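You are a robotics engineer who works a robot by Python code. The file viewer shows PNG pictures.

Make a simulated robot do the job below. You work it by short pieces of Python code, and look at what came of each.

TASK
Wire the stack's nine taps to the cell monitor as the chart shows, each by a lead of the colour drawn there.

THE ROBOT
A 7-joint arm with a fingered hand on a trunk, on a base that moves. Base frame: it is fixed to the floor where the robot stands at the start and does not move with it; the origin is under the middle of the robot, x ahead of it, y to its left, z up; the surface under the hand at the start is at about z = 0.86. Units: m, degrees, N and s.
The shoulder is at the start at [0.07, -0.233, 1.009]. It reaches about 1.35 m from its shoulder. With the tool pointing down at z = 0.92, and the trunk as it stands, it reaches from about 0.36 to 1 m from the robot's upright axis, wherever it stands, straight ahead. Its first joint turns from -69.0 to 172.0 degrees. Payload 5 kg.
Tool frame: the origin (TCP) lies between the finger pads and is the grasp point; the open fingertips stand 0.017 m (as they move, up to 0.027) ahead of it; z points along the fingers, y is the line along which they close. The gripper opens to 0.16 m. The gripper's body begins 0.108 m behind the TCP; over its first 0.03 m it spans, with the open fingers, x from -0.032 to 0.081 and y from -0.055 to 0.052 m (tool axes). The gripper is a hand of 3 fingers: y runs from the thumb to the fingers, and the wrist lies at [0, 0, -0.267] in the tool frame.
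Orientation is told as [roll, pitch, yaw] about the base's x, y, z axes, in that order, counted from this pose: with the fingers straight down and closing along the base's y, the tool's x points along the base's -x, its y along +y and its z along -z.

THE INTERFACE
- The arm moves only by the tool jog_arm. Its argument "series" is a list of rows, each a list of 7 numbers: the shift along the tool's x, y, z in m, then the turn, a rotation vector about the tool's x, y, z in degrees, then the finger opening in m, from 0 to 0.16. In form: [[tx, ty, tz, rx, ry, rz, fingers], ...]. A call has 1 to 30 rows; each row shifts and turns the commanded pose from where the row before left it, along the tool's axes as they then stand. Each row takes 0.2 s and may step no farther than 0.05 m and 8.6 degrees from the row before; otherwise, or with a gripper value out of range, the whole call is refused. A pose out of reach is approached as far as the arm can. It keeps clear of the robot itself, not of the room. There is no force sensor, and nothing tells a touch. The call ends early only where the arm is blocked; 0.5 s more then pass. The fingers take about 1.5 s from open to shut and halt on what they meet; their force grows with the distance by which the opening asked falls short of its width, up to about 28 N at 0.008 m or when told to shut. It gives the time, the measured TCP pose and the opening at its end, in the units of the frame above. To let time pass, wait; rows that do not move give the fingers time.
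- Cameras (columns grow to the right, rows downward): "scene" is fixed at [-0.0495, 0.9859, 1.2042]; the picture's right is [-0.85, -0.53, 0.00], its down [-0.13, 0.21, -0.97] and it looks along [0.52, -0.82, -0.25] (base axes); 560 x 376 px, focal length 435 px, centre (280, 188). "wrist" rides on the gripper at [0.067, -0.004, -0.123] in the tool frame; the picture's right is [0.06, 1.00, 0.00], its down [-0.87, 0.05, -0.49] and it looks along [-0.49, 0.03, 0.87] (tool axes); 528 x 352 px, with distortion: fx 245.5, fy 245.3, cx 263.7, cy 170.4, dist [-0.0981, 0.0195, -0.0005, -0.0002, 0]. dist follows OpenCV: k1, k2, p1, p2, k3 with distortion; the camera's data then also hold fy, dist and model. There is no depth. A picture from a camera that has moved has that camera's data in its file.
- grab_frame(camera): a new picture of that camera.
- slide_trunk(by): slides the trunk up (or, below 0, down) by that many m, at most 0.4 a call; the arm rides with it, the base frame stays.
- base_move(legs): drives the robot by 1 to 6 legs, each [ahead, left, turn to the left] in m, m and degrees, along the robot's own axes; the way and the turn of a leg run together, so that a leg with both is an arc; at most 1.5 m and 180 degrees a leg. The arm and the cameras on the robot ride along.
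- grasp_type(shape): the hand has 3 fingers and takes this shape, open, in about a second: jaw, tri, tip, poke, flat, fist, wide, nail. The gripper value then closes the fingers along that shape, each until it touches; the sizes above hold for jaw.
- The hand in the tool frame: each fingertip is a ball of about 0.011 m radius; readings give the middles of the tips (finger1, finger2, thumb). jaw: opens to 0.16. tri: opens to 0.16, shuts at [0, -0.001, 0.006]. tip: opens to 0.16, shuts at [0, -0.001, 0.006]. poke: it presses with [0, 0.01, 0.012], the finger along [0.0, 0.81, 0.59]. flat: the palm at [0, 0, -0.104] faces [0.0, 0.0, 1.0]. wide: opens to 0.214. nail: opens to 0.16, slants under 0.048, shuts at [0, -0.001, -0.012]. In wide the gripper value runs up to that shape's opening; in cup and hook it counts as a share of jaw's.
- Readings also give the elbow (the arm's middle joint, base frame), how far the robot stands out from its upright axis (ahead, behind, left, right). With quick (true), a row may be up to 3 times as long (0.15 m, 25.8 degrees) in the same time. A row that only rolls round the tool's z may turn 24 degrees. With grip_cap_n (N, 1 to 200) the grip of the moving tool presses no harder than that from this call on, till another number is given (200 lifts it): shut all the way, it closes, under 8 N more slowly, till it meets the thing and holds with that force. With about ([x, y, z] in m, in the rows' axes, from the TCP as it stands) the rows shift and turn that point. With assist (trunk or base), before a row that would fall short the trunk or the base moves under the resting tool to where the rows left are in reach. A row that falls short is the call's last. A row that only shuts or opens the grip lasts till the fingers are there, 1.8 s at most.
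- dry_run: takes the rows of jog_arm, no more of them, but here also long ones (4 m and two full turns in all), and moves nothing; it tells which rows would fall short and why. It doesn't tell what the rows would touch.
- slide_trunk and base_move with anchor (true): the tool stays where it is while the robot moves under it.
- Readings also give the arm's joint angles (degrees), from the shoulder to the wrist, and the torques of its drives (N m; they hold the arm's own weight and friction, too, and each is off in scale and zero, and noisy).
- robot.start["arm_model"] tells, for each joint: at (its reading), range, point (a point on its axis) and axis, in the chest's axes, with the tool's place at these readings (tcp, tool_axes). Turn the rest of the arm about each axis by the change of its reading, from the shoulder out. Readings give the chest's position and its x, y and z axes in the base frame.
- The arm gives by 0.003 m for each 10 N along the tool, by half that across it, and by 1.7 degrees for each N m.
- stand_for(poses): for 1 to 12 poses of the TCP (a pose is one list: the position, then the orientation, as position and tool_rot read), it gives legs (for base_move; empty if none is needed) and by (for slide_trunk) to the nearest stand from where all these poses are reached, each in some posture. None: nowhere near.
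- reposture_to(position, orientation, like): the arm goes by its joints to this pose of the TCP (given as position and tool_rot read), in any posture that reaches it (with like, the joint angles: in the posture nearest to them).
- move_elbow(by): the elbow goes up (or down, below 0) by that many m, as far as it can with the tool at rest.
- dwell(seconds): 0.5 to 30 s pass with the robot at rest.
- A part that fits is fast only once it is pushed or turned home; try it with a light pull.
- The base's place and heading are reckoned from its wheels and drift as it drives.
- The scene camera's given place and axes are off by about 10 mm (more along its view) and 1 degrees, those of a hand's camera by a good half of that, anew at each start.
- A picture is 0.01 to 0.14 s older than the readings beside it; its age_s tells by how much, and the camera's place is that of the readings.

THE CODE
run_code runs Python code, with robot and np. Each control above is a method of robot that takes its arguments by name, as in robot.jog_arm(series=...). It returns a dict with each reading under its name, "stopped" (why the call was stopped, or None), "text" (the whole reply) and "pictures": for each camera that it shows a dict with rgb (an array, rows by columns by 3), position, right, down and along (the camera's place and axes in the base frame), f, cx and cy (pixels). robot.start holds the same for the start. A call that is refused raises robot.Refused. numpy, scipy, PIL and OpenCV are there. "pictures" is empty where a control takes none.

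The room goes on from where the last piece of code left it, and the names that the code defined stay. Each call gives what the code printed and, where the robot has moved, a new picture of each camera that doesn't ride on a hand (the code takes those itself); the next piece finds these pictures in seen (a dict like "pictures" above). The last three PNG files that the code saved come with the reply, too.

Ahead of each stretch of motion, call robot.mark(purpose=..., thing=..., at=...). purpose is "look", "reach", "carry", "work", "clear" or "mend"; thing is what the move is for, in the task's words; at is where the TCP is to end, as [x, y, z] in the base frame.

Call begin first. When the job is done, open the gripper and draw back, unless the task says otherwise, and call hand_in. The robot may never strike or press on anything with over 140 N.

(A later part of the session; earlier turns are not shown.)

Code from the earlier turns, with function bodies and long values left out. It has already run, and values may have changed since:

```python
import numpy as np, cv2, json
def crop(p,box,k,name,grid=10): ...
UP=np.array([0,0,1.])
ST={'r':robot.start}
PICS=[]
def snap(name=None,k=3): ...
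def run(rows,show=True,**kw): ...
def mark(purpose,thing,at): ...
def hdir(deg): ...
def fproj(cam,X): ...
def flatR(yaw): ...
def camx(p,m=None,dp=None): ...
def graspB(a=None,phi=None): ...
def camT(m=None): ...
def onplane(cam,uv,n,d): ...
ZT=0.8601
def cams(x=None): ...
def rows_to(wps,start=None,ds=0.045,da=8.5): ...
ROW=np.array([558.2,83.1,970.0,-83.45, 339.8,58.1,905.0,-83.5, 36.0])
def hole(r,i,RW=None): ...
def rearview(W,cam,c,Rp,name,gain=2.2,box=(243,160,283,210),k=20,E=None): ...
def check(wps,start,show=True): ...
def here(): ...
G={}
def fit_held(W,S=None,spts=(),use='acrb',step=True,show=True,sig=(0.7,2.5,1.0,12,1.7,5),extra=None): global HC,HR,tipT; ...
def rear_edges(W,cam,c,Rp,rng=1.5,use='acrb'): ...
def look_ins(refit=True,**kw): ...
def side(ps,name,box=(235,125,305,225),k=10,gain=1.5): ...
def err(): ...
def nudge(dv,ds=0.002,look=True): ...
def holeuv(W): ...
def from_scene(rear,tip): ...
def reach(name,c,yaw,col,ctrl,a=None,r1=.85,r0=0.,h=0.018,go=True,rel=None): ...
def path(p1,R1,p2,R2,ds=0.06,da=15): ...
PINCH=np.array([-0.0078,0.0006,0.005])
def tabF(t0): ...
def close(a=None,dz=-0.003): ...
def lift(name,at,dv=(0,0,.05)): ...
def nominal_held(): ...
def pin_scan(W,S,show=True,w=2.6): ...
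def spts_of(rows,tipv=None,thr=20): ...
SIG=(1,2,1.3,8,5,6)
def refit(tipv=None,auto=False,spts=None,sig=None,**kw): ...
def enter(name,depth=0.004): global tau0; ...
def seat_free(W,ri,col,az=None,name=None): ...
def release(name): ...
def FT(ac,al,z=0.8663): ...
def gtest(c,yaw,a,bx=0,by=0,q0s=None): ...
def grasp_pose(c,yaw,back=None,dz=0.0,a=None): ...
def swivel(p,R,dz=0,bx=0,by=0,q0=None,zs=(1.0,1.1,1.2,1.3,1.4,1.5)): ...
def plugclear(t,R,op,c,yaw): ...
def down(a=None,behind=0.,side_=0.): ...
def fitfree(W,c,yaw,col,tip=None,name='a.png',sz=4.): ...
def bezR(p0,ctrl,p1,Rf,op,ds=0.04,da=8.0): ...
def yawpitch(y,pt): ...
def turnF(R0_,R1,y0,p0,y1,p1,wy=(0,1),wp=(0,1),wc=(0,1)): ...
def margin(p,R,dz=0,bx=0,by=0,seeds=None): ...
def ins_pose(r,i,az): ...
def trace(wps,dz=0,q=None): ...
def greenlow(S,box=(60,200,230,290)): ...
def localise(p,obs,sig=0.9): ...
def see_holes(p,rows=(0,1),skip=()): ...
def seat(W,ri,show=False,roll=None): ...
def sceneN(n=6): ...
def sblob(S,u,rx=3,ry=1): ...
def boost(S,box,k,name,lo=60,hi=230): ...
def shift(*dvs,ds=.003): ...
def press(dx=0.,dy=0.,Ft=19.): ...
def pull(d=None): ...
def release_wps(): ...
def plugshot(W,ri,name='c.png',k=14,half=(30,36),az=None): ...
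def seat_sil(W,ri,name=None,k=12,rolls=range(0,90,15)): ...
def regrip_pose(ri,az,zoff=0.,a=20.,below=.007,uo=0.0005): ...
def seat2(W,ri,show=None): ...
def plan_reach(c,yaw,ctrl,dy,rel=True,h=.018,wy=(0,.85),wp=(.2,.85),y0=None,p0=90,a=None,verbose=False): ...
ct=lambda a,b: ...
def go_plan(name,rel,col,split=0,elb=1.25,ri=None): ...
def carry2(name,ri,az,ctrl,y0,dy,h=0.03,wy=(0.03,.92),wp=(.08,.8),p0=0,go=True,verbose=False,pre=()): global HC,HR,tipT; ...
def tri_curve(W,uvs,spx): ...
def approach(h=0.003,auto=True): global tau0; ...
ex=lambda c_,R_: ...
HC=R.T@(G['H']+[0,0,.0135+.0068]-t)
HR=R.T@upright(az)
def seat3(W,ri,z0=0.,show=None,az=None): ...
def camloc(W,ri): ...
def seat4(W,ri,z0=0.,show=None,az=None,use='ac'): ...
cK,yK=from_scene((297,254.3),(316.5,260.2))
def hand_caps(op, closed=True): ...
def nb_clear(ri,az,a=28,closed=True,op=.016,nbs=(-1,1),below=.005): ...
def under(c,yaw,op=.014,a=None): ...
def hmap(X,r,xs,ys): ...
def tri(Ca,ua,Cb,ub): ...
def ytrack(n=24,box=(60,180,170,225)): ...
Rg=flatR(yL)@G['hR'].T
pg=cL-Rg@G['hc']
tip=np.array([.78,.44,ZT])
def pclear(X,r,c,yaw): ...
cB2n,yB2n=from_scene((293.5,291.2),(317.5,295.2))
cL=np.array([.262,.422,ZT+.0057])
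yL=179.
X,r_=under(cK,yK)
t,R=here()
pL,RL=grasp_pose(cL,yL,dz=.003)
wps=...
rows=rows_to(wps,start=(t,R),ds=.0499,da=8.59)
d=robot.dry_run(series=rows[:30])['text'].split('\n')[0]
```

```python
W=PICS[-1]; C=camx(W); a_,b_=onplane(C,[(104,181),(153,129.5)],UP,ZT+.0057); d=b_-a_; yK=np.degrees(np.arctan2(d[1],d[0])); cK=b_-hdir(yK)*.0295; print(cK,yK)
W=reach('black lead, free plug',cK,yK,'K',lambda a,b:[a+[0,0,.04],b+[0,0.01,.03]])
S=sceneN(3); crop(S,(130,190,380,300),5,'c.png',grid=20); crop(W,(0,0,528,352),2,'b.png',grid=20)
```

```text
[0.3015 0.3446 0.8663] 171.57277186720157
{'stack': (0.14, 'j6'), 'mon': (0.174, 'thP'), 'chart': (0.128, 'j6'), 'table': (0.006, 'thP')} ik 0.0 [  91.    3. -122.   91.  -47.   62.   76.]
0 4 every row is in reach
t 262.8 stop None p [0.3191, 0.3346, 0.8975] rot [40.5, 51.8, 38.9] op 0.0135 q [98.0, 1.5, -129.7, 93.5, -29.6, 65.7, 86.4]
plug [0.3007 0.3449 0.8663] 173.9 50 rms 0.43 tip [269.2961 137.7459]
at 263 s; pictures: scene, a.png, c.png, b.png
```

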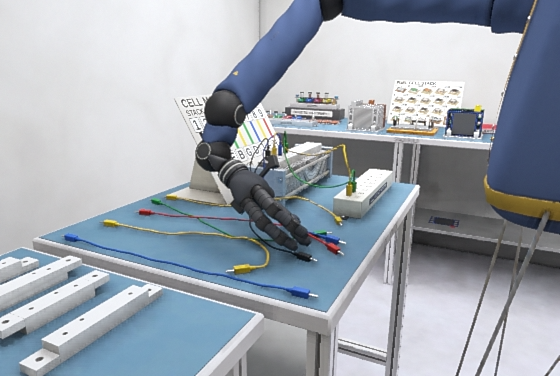

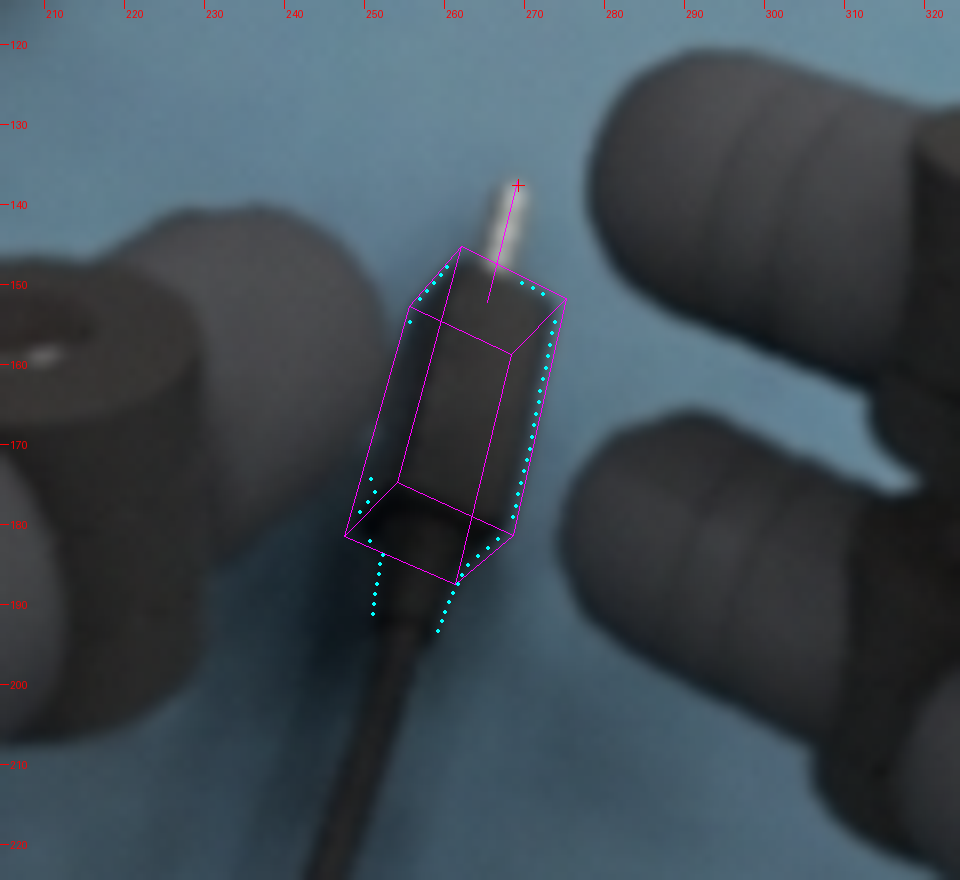

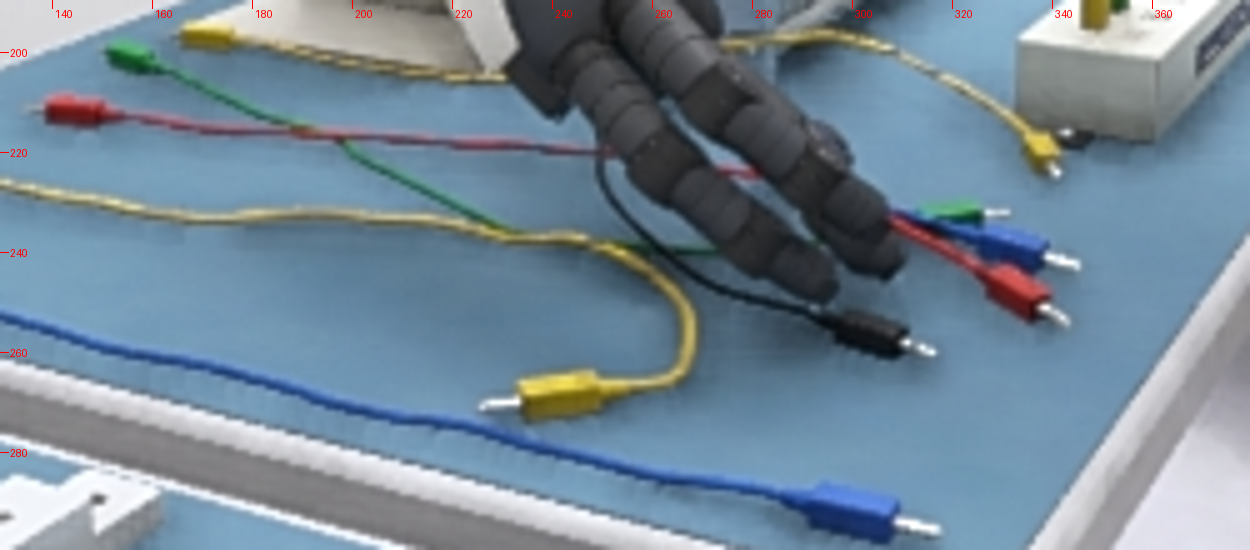

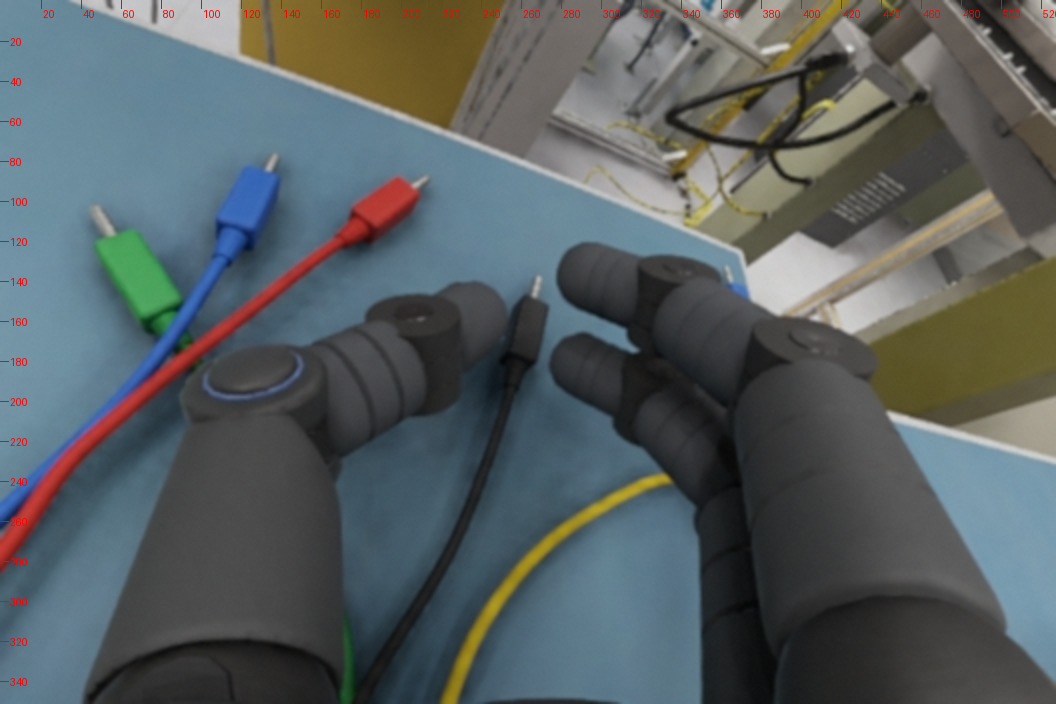

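```python
down()
```

```text
plug [0.3003 0.345  0.8663] 174.2 43 rms 0.64 tip [272.0703 136.4839]
err (p,s,u) [-0.2  0.5 -0.5] F 2.3
at 264 s; pictures: scene, a.png
```

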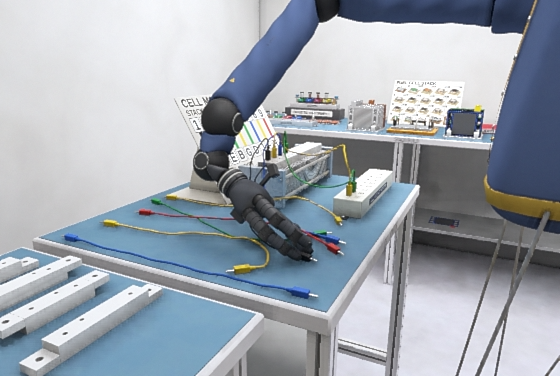

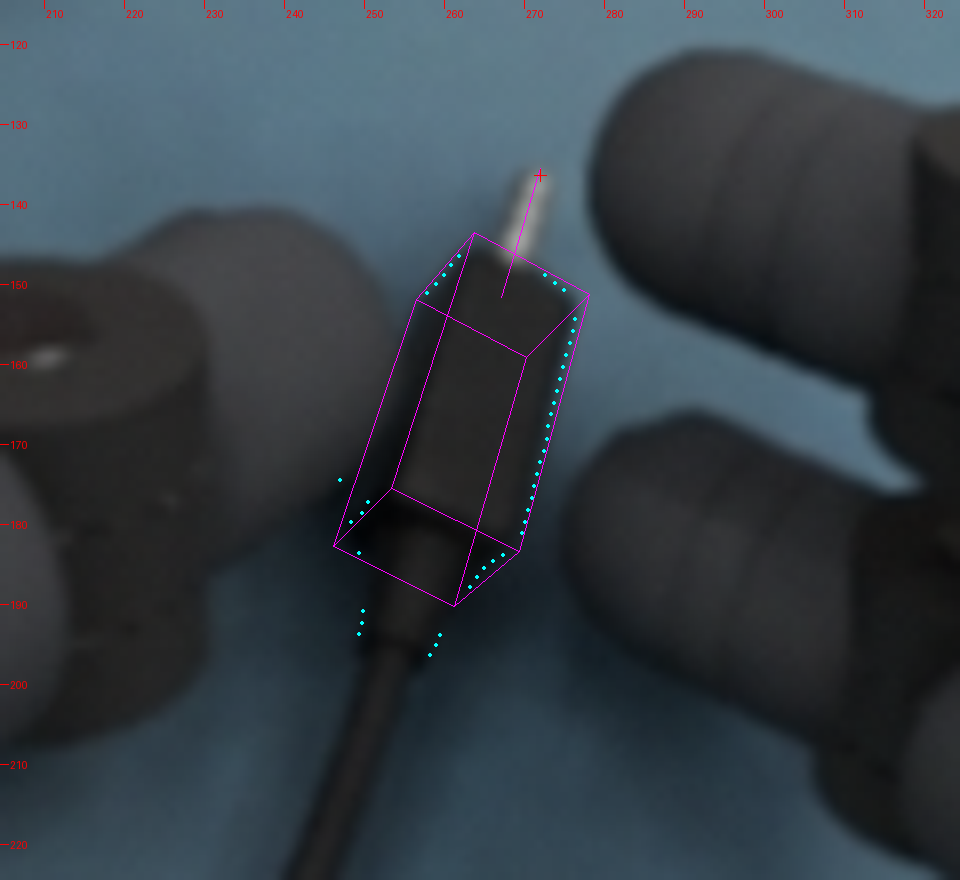

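```python
close(); lift('black lead, plug to socket C',hole(1,2)+[0,0,.03],(0.005,-0.005,.05))
print(PINCH@graspB()*1e3, SIG)
```

```text
closed 0.0041 [ 0.0155  0.0013  0.0025 -0.0145  0.015   0.0063  0.0001 -0.0087  0.0031] F 27.9 f2 h 0.0103 unmoved plug (p,s,u) [ 10.6  -5.2 -13.1]
lifted 0.003 [ 0.0147  0.0032  0.0028 -0.015   0.0146  0.0069 -0.0008 -0.0103  0.0028]
scene tip [316.62 234.65] root [309.27 232.76]
[ 1.2799 -4.0757 -8.2432] (1, 2, 1.3, 8, 5, 6)
at 266 s; pictures: scene, b.png, c.png
```

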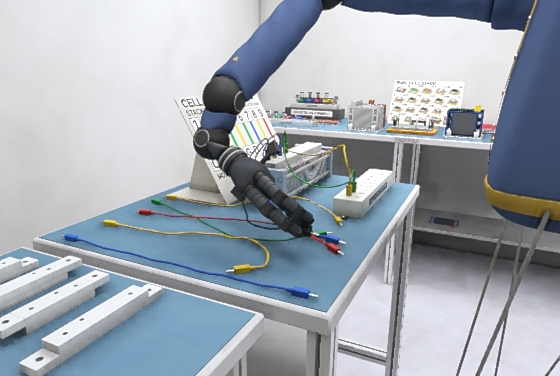

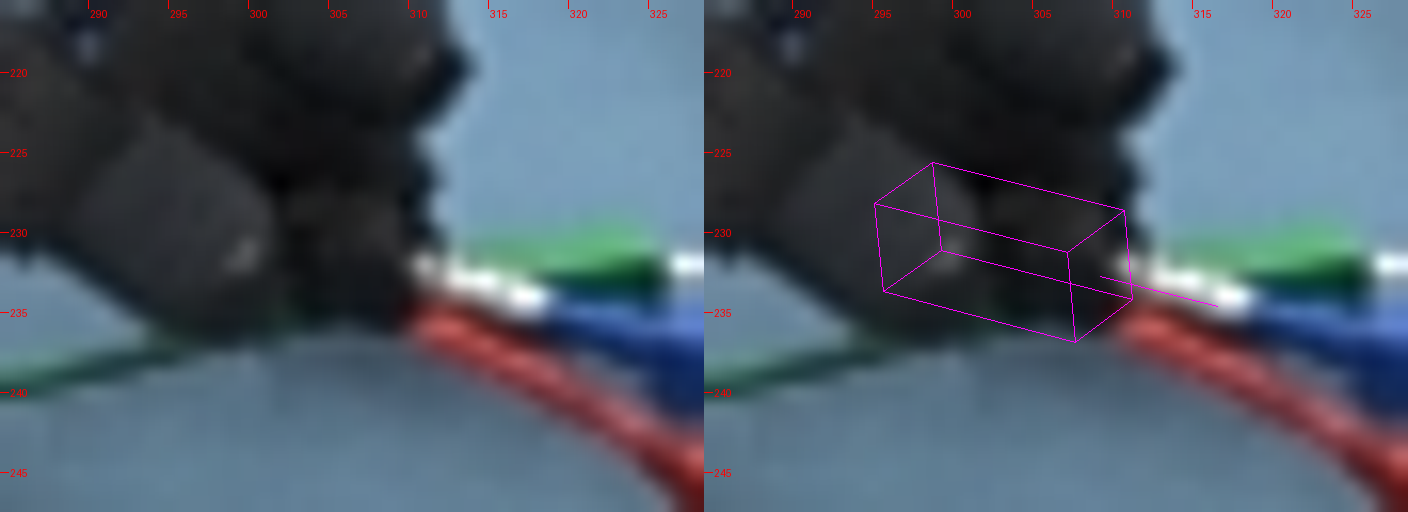

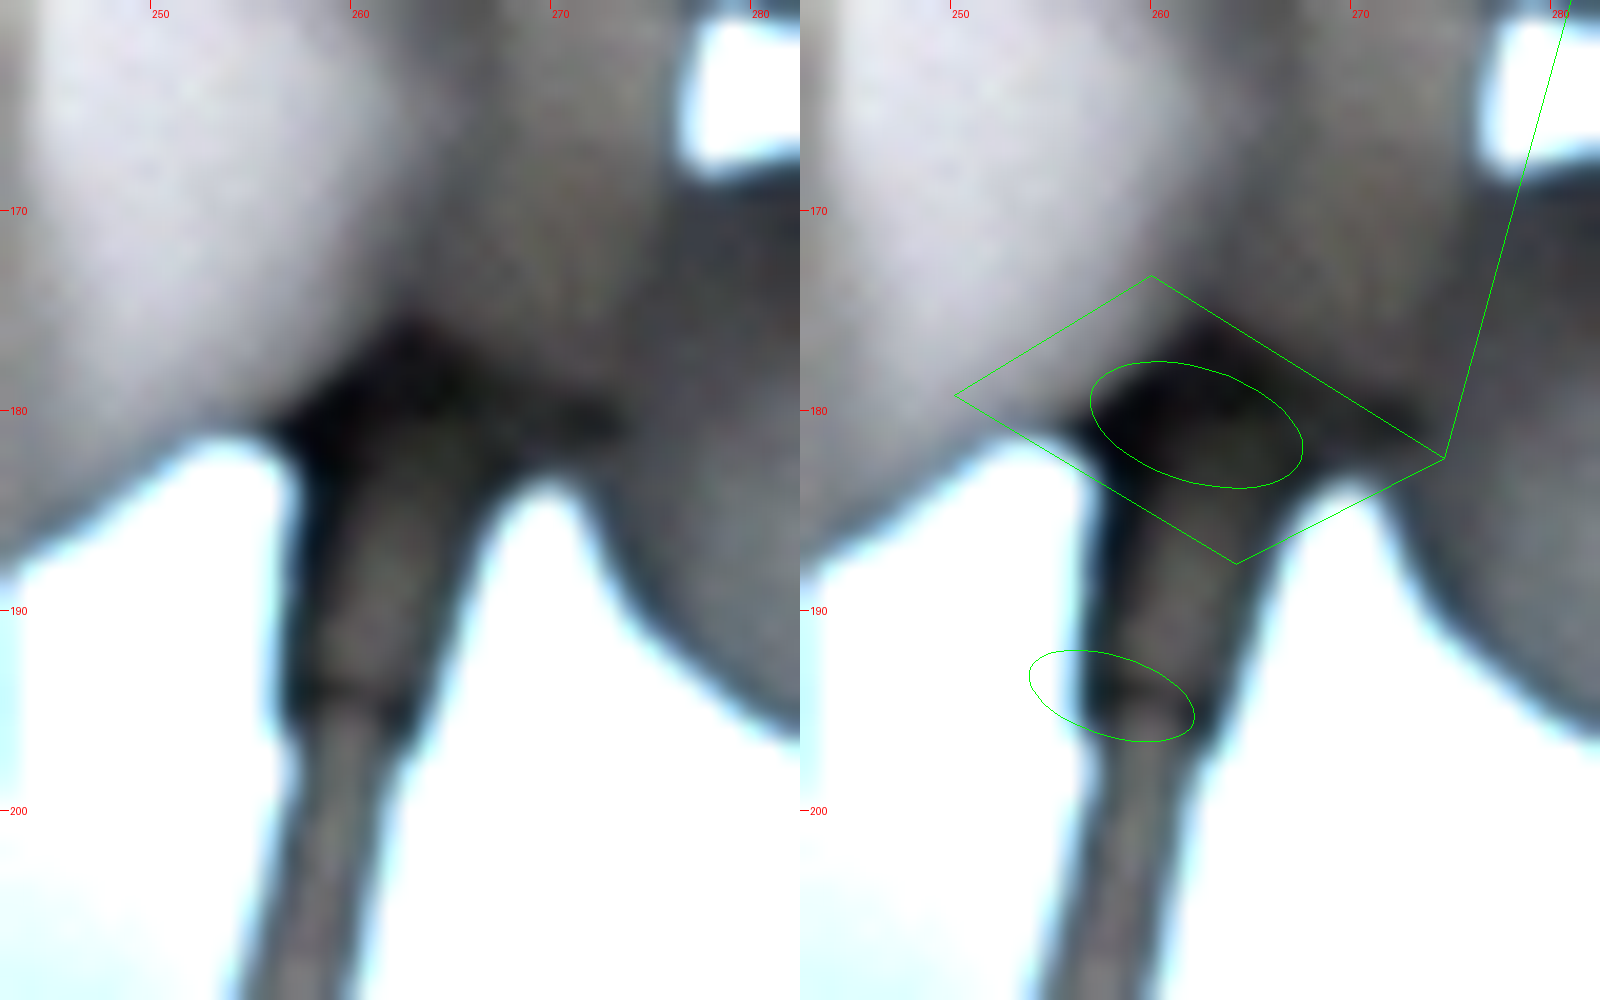

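```python
fit_held(G['Wl'],spts=[(.0295,(318.0,234.3),np.array([1.0,.6]))],sig=SIG,step=False,show=True)
carry2('black lead, plug to socket C',(1,2),ROW[7],lambda a,b:[a+[.02,-.06,.17],b+[0,.03,.16]],y0=174.2,dy=+1,go=False,verbose=True)
```

```text
x [ 0.4  0.5  1.5 -2.   2.5  3.5] n [11 14  5  0] k None rms 0.65 tip psu [ 40.6  -3.4 -11.2] +- [0.9 0.9 1. ]
{'stack': (0.11, 'thP'), 'mon': (0.047, 'f1'), 'chart': (0.148, 'j6'), 'table': (0.071, 'thP')} ik 0.0 [ 101.   64. -108.  135.  -58.   12.  -51.]
20 every row is in reach
[0.32 0.33 0.94] [ 101.    1. -128.   95.  -34.   69.   83.] el [ 0.48 -0.06  1.41] 0.0
[0.32 0.31 0.97] [ 106.   -2. -130.   95.  -37.   72.   76.] el [ 0.47 -0.03  1.46] 0.0
[0.32 0.3  0.99] [ 111.   -4. -130.   98.  -40.   69.   70.] el [ 0.45 -0.01  1.51] 0.0
[0.32 0.29 1.  ] [ 116.   -5. -130.  101.  -43.   65.   65.] el [ 0.43 -0.    1.55] 0.0
[0.33 0.27 1.02] [ 119.   -4. -128.  105.  -46.   61.   60.] el [ 0.42 -0.01  1.58] 0.0
[0.33 0.25 1.03] [ 122.   -3. -127.  109.  -49.   55.   55.] el [ 0.41 -0.02  1.61] 0.0
[0.33 0.23 1.04] [ 125.   -0. -125.  113.  -51.   49.   51.] el [ 0.4  -0.04  1.63] 0.0
[0.33 0.21 1.05] [ 127.    3. -123.  118.  -53.   43.   47.] el [ 0.39 -0.07  1.64] 0.0
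[0.34 0.19 1.06] [ 128.    6. -121.  123.  -54.   37.   43.] el [ 0.38 -0.11  1.65] 0.0
[0.34 0.17 1.07] [ 128.   11. -120.  127.  -55.   30.   39.] el [ 0.37 -0.15  1.66] 0.0
[0.34 0.15 1.07] [ 129.   16. -118.  132.  -56.   24.   33.] el [ 0.36 -0.2   1.65] 0.0
[0.34 0.13 1.08] [ 128.   22. -117.  136.  -56.   18.   27.] el [ 0.35 -0.26  1.64] 0.0
[0.35 0.1  1.08] [ 127.   29. -117.  139.  -56.   13.   19.] el [ 0.34 -0.32  1.62] 0.0
[0.35 0.08 1.07] [ 125.   37. -116.  141.  -56.   10.    9.] el [ 0.31 -0.39  1.58] 0.0
[0.35 0.06 1.07] [ 122.   46. -115.  143.  -55.    8.   -3.] el [ 0.28 -0.45  1.53] 0.0
[0.35 0.04 1.06] [ 118.   54. -114.  142.  -54.    8.  -15.] el [ 0.24 -0.51  1.48] 0.0
[0.35 0.02 1.05] [ 114.   60. -113.  141.  -53.   11.  -28.] el [ 0.21 -0.55  1.44] 0.0
[ 0.35 -0.    1.03] [ 111.   62. -112.  138.  -55.   14.  -41.] el [ 0.2  -0.55  1.42] 0.0
[ 0.36 -0.02  0.99] [ 106.   63. -112.  136.  -56.   14.  -49.] el [ 0.2  -0.56  1.39] 0.0
[ 0.36 -0.03  0.98] [ 103.   63. -111.  135.  -56.   12.  -51.] el [ 0.2  -0.56  1.38] 0.0
at 266 s; pictures: scene, c.png
```

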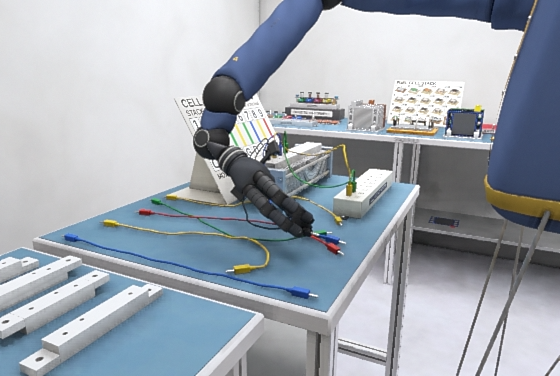

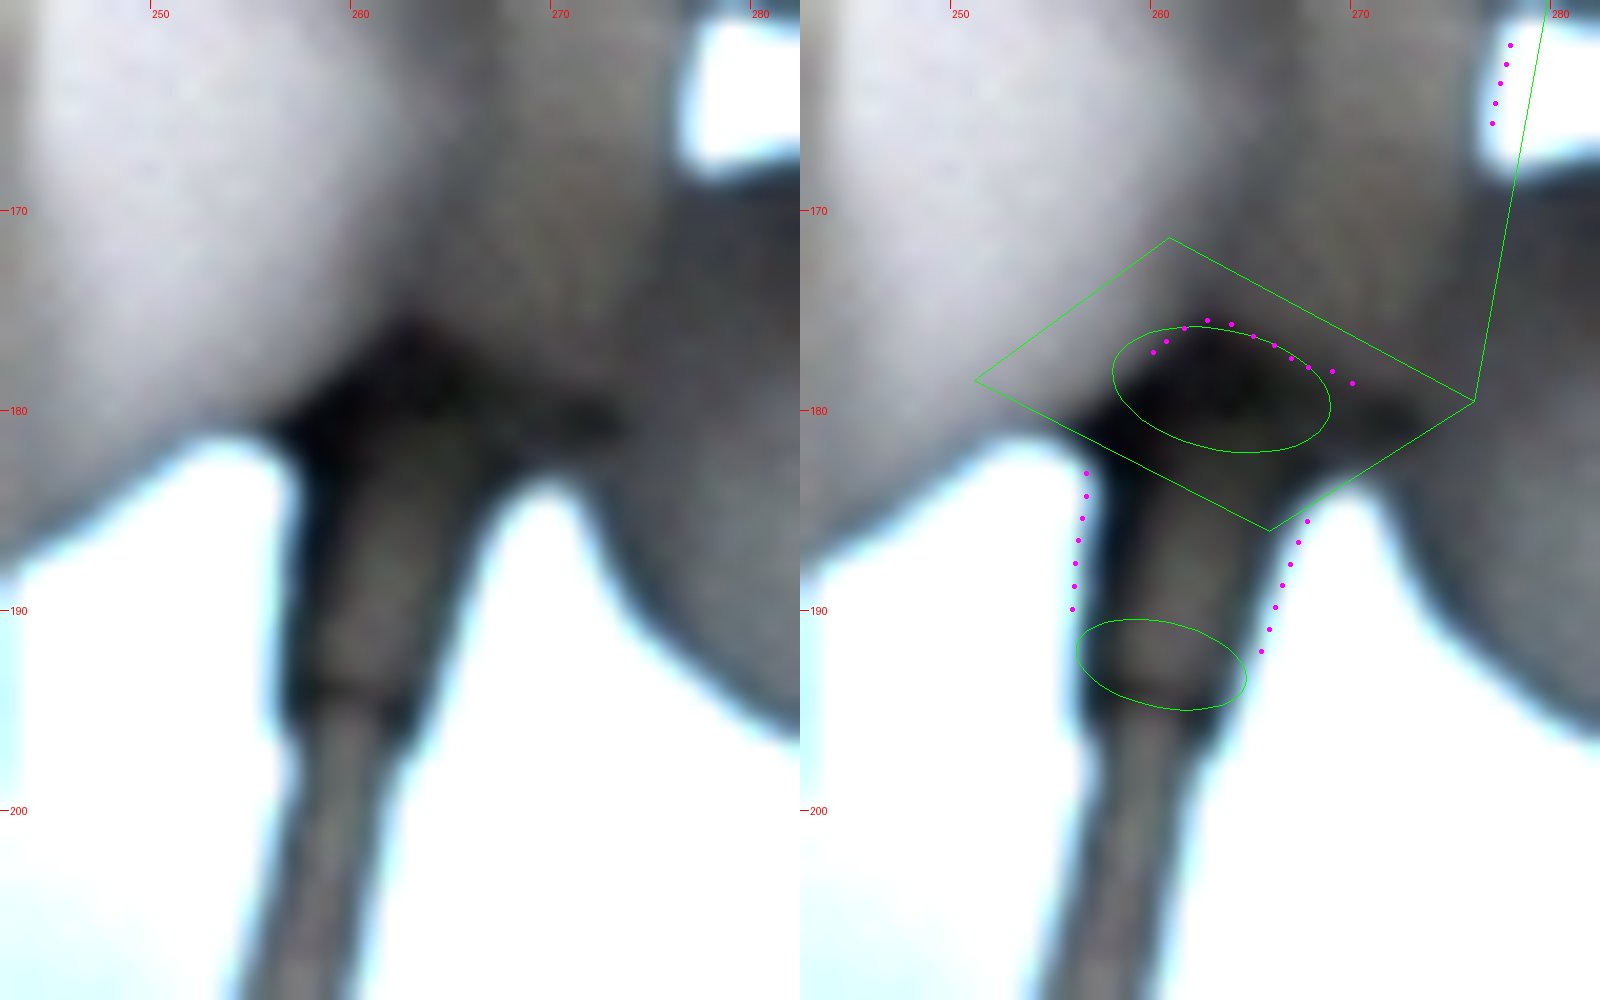

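```python
Wr=G['Wrel']; im=crop(Wr,(264,0,528,352),3,None,grid=20)
from PIL import ImageDraw
d=ImageDraw.Draw(im)
for i in range(9):
    u=fproj(camx(Wr),hole(1,i))[0]; x,y=(u[0]-264+.5)*3,(u[1]+.5)*3; d.ellipse([x-4,y-4,x+4,y+4],outline=(255,0,255)); d.text((x+5,y),'ABCDEFGHJ'[i],fill=(255,0,255))
im.save('a.png'); S=sceneN(4); crop(S,(270,120,400,215),8,'b.png',grid=10)
```

```text
at 266 s; pictures: a.png, b.png
```

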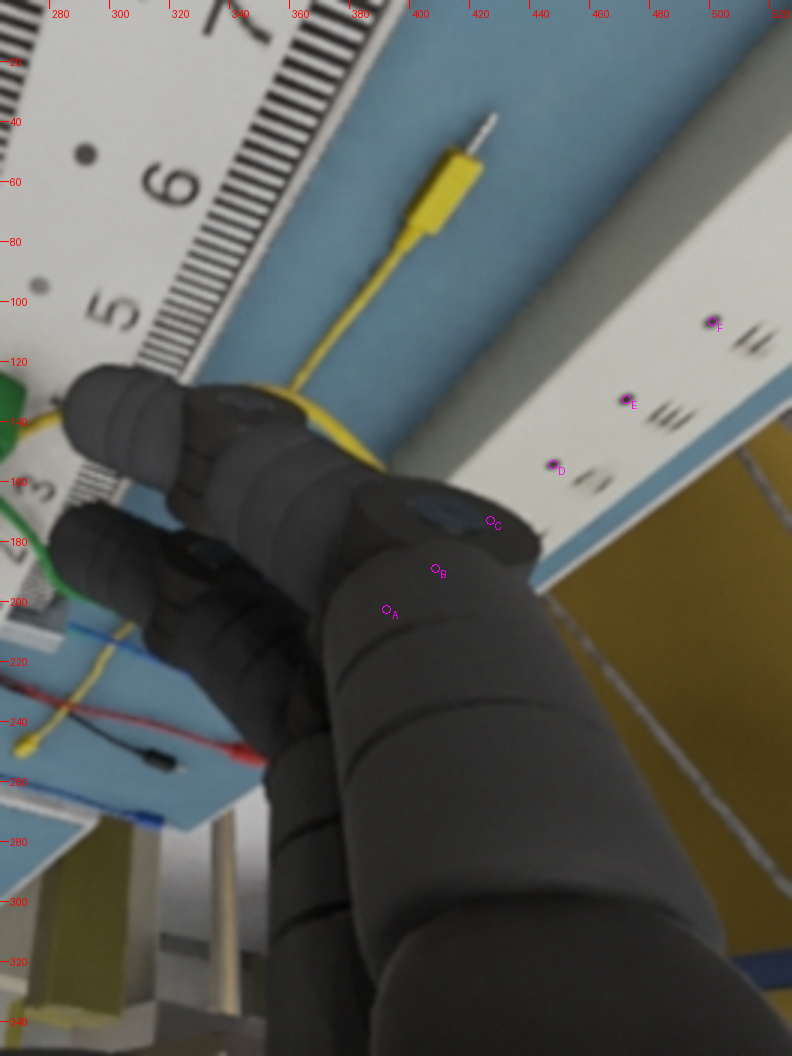

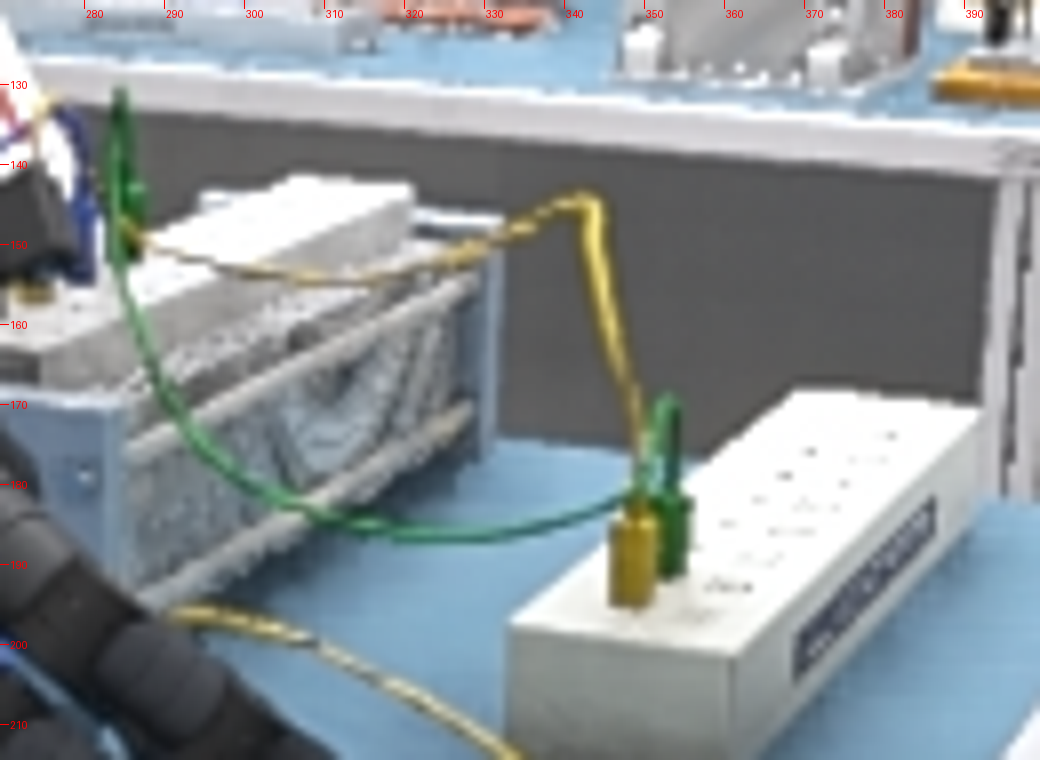

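```python
W=carry2('black lead, plug to socket C',(1,2),ROW[7],lambda a,b:[a+[.0,-.06,.17],b+[-.04,.03,.16]],y0=174.2,dy=+1)
```

```text
{'stack': (0.11, 'thP'), 'mon': (0.047, 'f1'), 'chart': (0.15, 'j6'), 'table': (0.071, 'thP')} ik 0.0156 [ 101.   64. -108.  135.  -58.   12.  -51.]
20 would fall short: row 15, 16 (row 15: joint 3, 4 at its end (1 is at the shoulder); short by 0.022 m and 8.0 degrees; another posture of the arm reaches the last pose; with assist the robot looks for a place from which the rows are in reach)
at 266 s; pictures: scene
```

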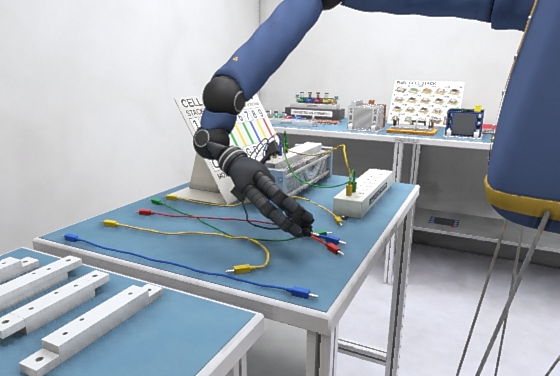

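```python
W=carry2('black lead, plug to socket C',(1,2),ROW[7],lambda a,b:[a+[.02,-.06,.17],b+[-.003,.03,.155]],y0=174.2,dy=+1)
```

```text
{'stack': (0.11, 'thP'), 'mon': (0.047, 'f1'), 'chart': (0.148, 'j6'), 'table': (0.071, 'thP')} ik 0.0 [ 101.   64. -108.  135.  -58.   12.  -51.]
20 every row is in reach
t 270.9 stop None p [0.3537, -0.0248, 0.9774] rot [-10.1, -25.4, 124.9] op 0.0005 q [118.0, 58.8, -130.7, 135.7, -45.1, 12.2, -49.0]
[ 0.0142  0.0024  0.0024 -0.015   0.0146  0.0069 -0.0004 -0.009   0.0027] [0.2063, -0.5389, 1.4603]
holes [(1, 2), (1, 3), (1, 4)] dp [ 0.05  0.56 -0.67 -0.   -0.    0.  ] res 0.3
scene tip [357.48 176.58] root [357.85 170.43]
at 271 s; pictures: scene, a.png, b.png, c.png
```

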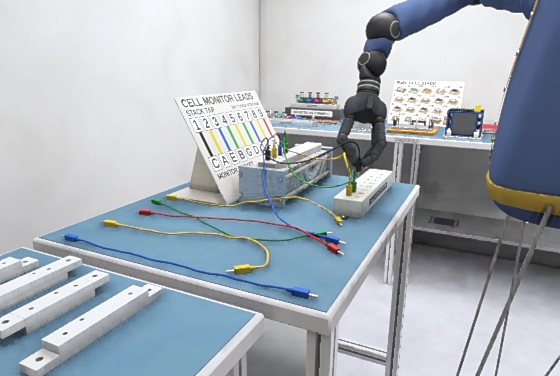

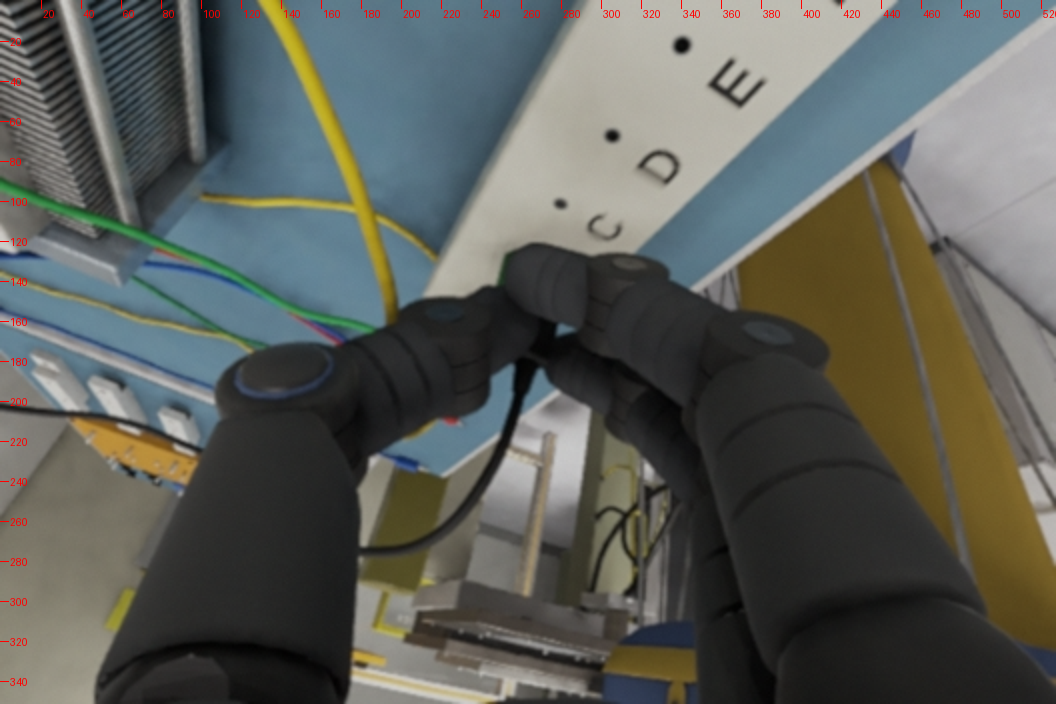

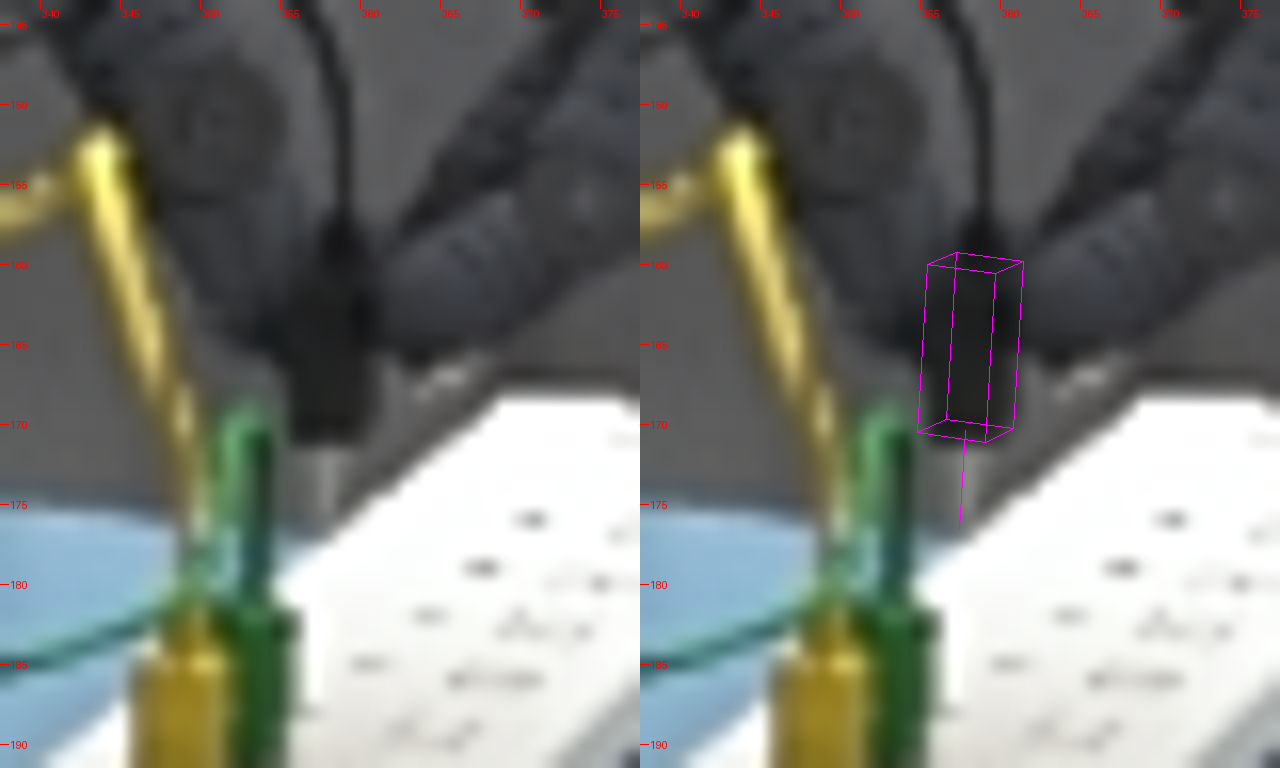

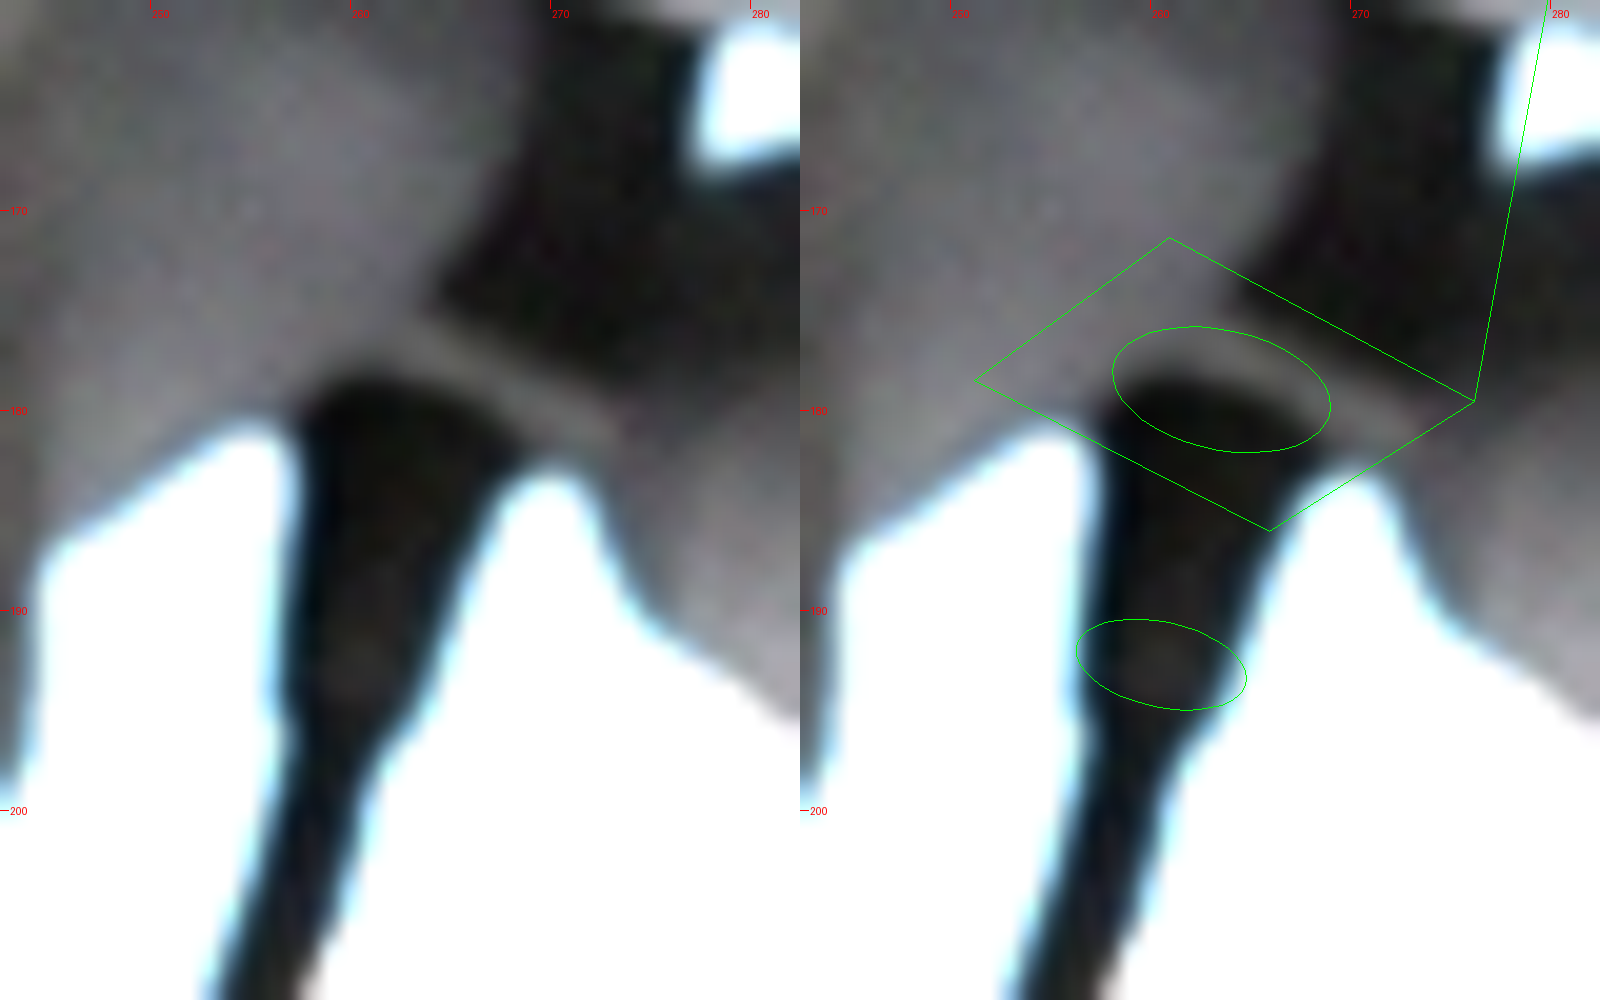

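```python
g=G['Ss']['f32'].mean(2)
for v in range(168,179): print(v,g[v,354:363].round().astype(int))
G['x']=np.array([.2,.5,0.,5,1,3.5])
fit_held(G['Ws'],spts=[(.0135,(358.1,170.9),np.array([.25,.3])),(.026,(357.85,175.7),np.array([.15,3]))],sig=SIG,step=False,show=True)
```

```text
168 [85 73 37 33 35 36 41 64 99]
169 [87 81 39 32 36 36 42 64 96]
170 [87 79 36 28 32 32 47 76 95]
171 [48 81 48 44 55 52 63 90 94]
172 [ 39  79  91 105 128 114  94  93  87]
173 [ 46  82  92 107 134 107  89  83  82]
174 [ 50  84  90 103 133  99  82 106 151]
175 [ 51  83  88 104 129  89 122 219 255]
176 [ 55  86  88 103 117 134 215 255 255]
177 [ 63 115 115 117 152 235 255 255 255]
178 [ 69 143 178 212 252 255 255 254 253]
x [ 0.4 -0.5 -0.8 -1.1  0.9  3. ] n [11 14  4  8] k None rms 0.27 tip psu [ 40.6  -4.7 -12.5] +- [0.6 0.9 2.8]
at 271 s; pictures: c.png
```

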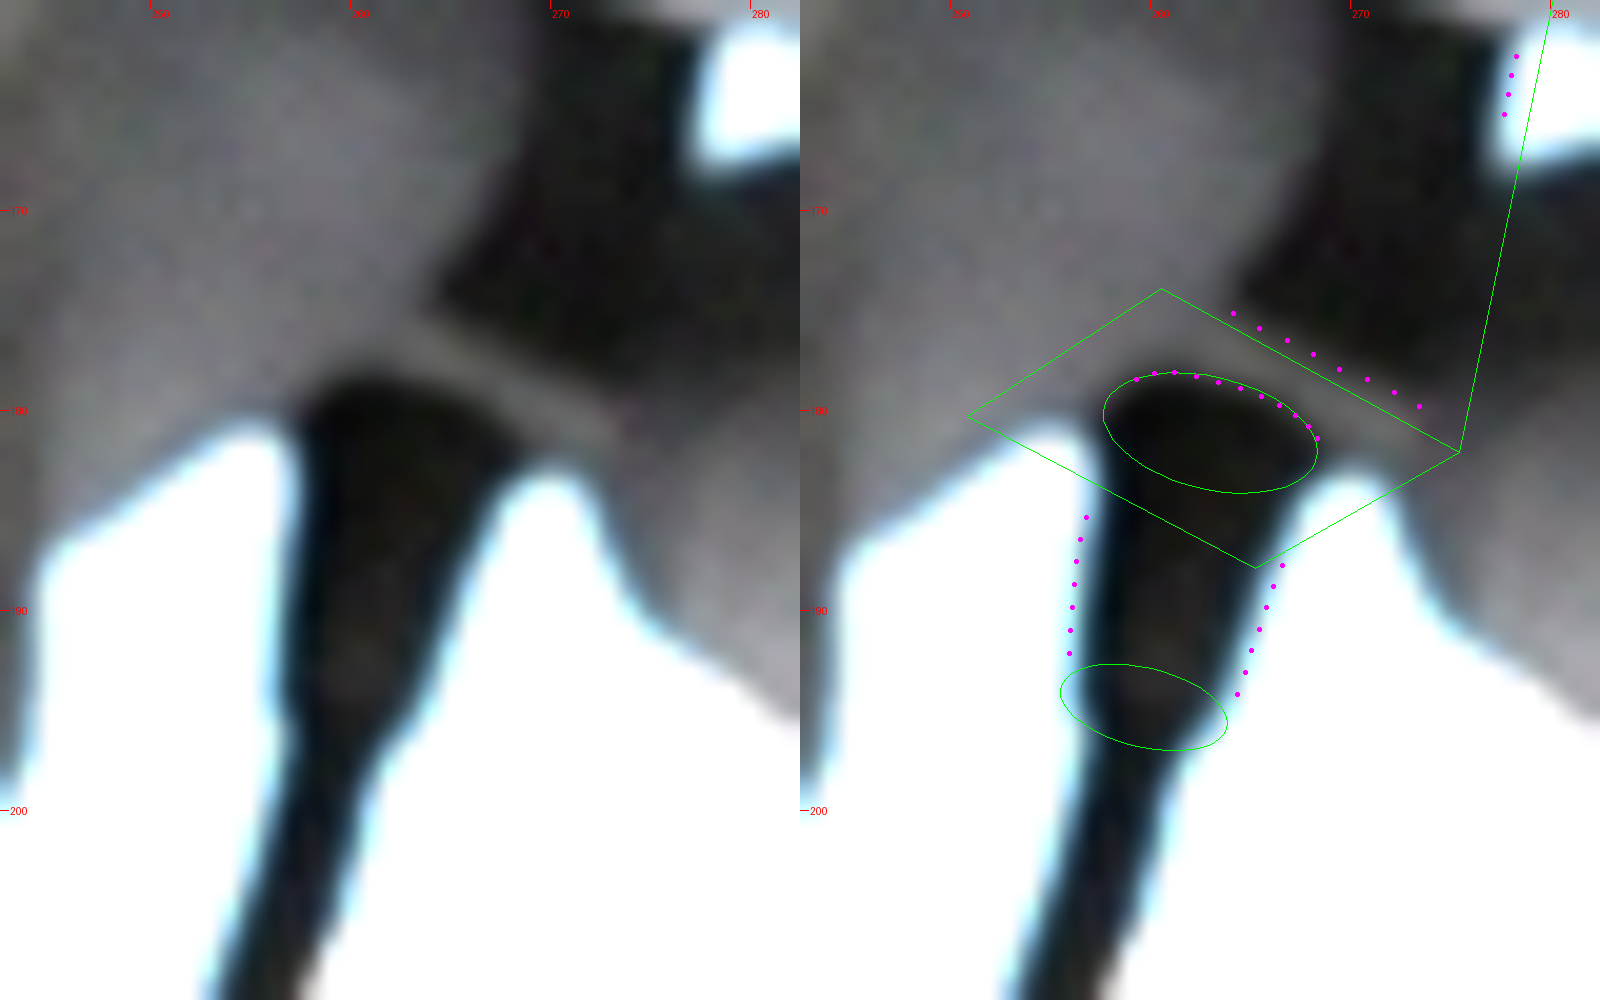

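```python
fit_held(G['Ws'],spts=[(.0135,(358.1-.45,170.9),np.array([.25,.3])),(.026,(357.85-.45,175.7),np.array([.15,3]))],sig=SIG,step=False,show=False)
approach(auto=False); rearview(G['Wa'],camT(),HC,HR,'c.png',3.5); print(ST['r']['fingertips'])
```

```text
x [ 0.4 -0.2 -0.7  1.3  0.1  4.7] n [11 14  3  8] k None rms 0.37 tip psu [ 40.6  -3.3 -11.8] +- [0.6 1.  2.8]
holes [(1, 3), (1, 4)] dp [-0.22 -0.03 -0.33 -0.    0.   -0.  ] res 0.1
pin rows v,u,dark,model: [(182, 355.26, 22, 356.91), (183, 355.0, 3, 356.86), (184, 355.0, 0, 356.82), (185, 355.0, 0, 356.77), (186, 355.0, 0, 356.72), (187, 355.0, 0, 356.67)]
tip-hole [ 0.21 -1.14  4.09]
scene tip [356.7  186.31] root [357.   180.25]
scene hole [356.52 187.96]
[[0.0147, 0.0017, 0.0037], [-0.015, 0.0146, 0.0069], [0.0003, -0.0089, 0.0041]]
at 273 s; pictures: scene, a.png, b.png, c.png
```

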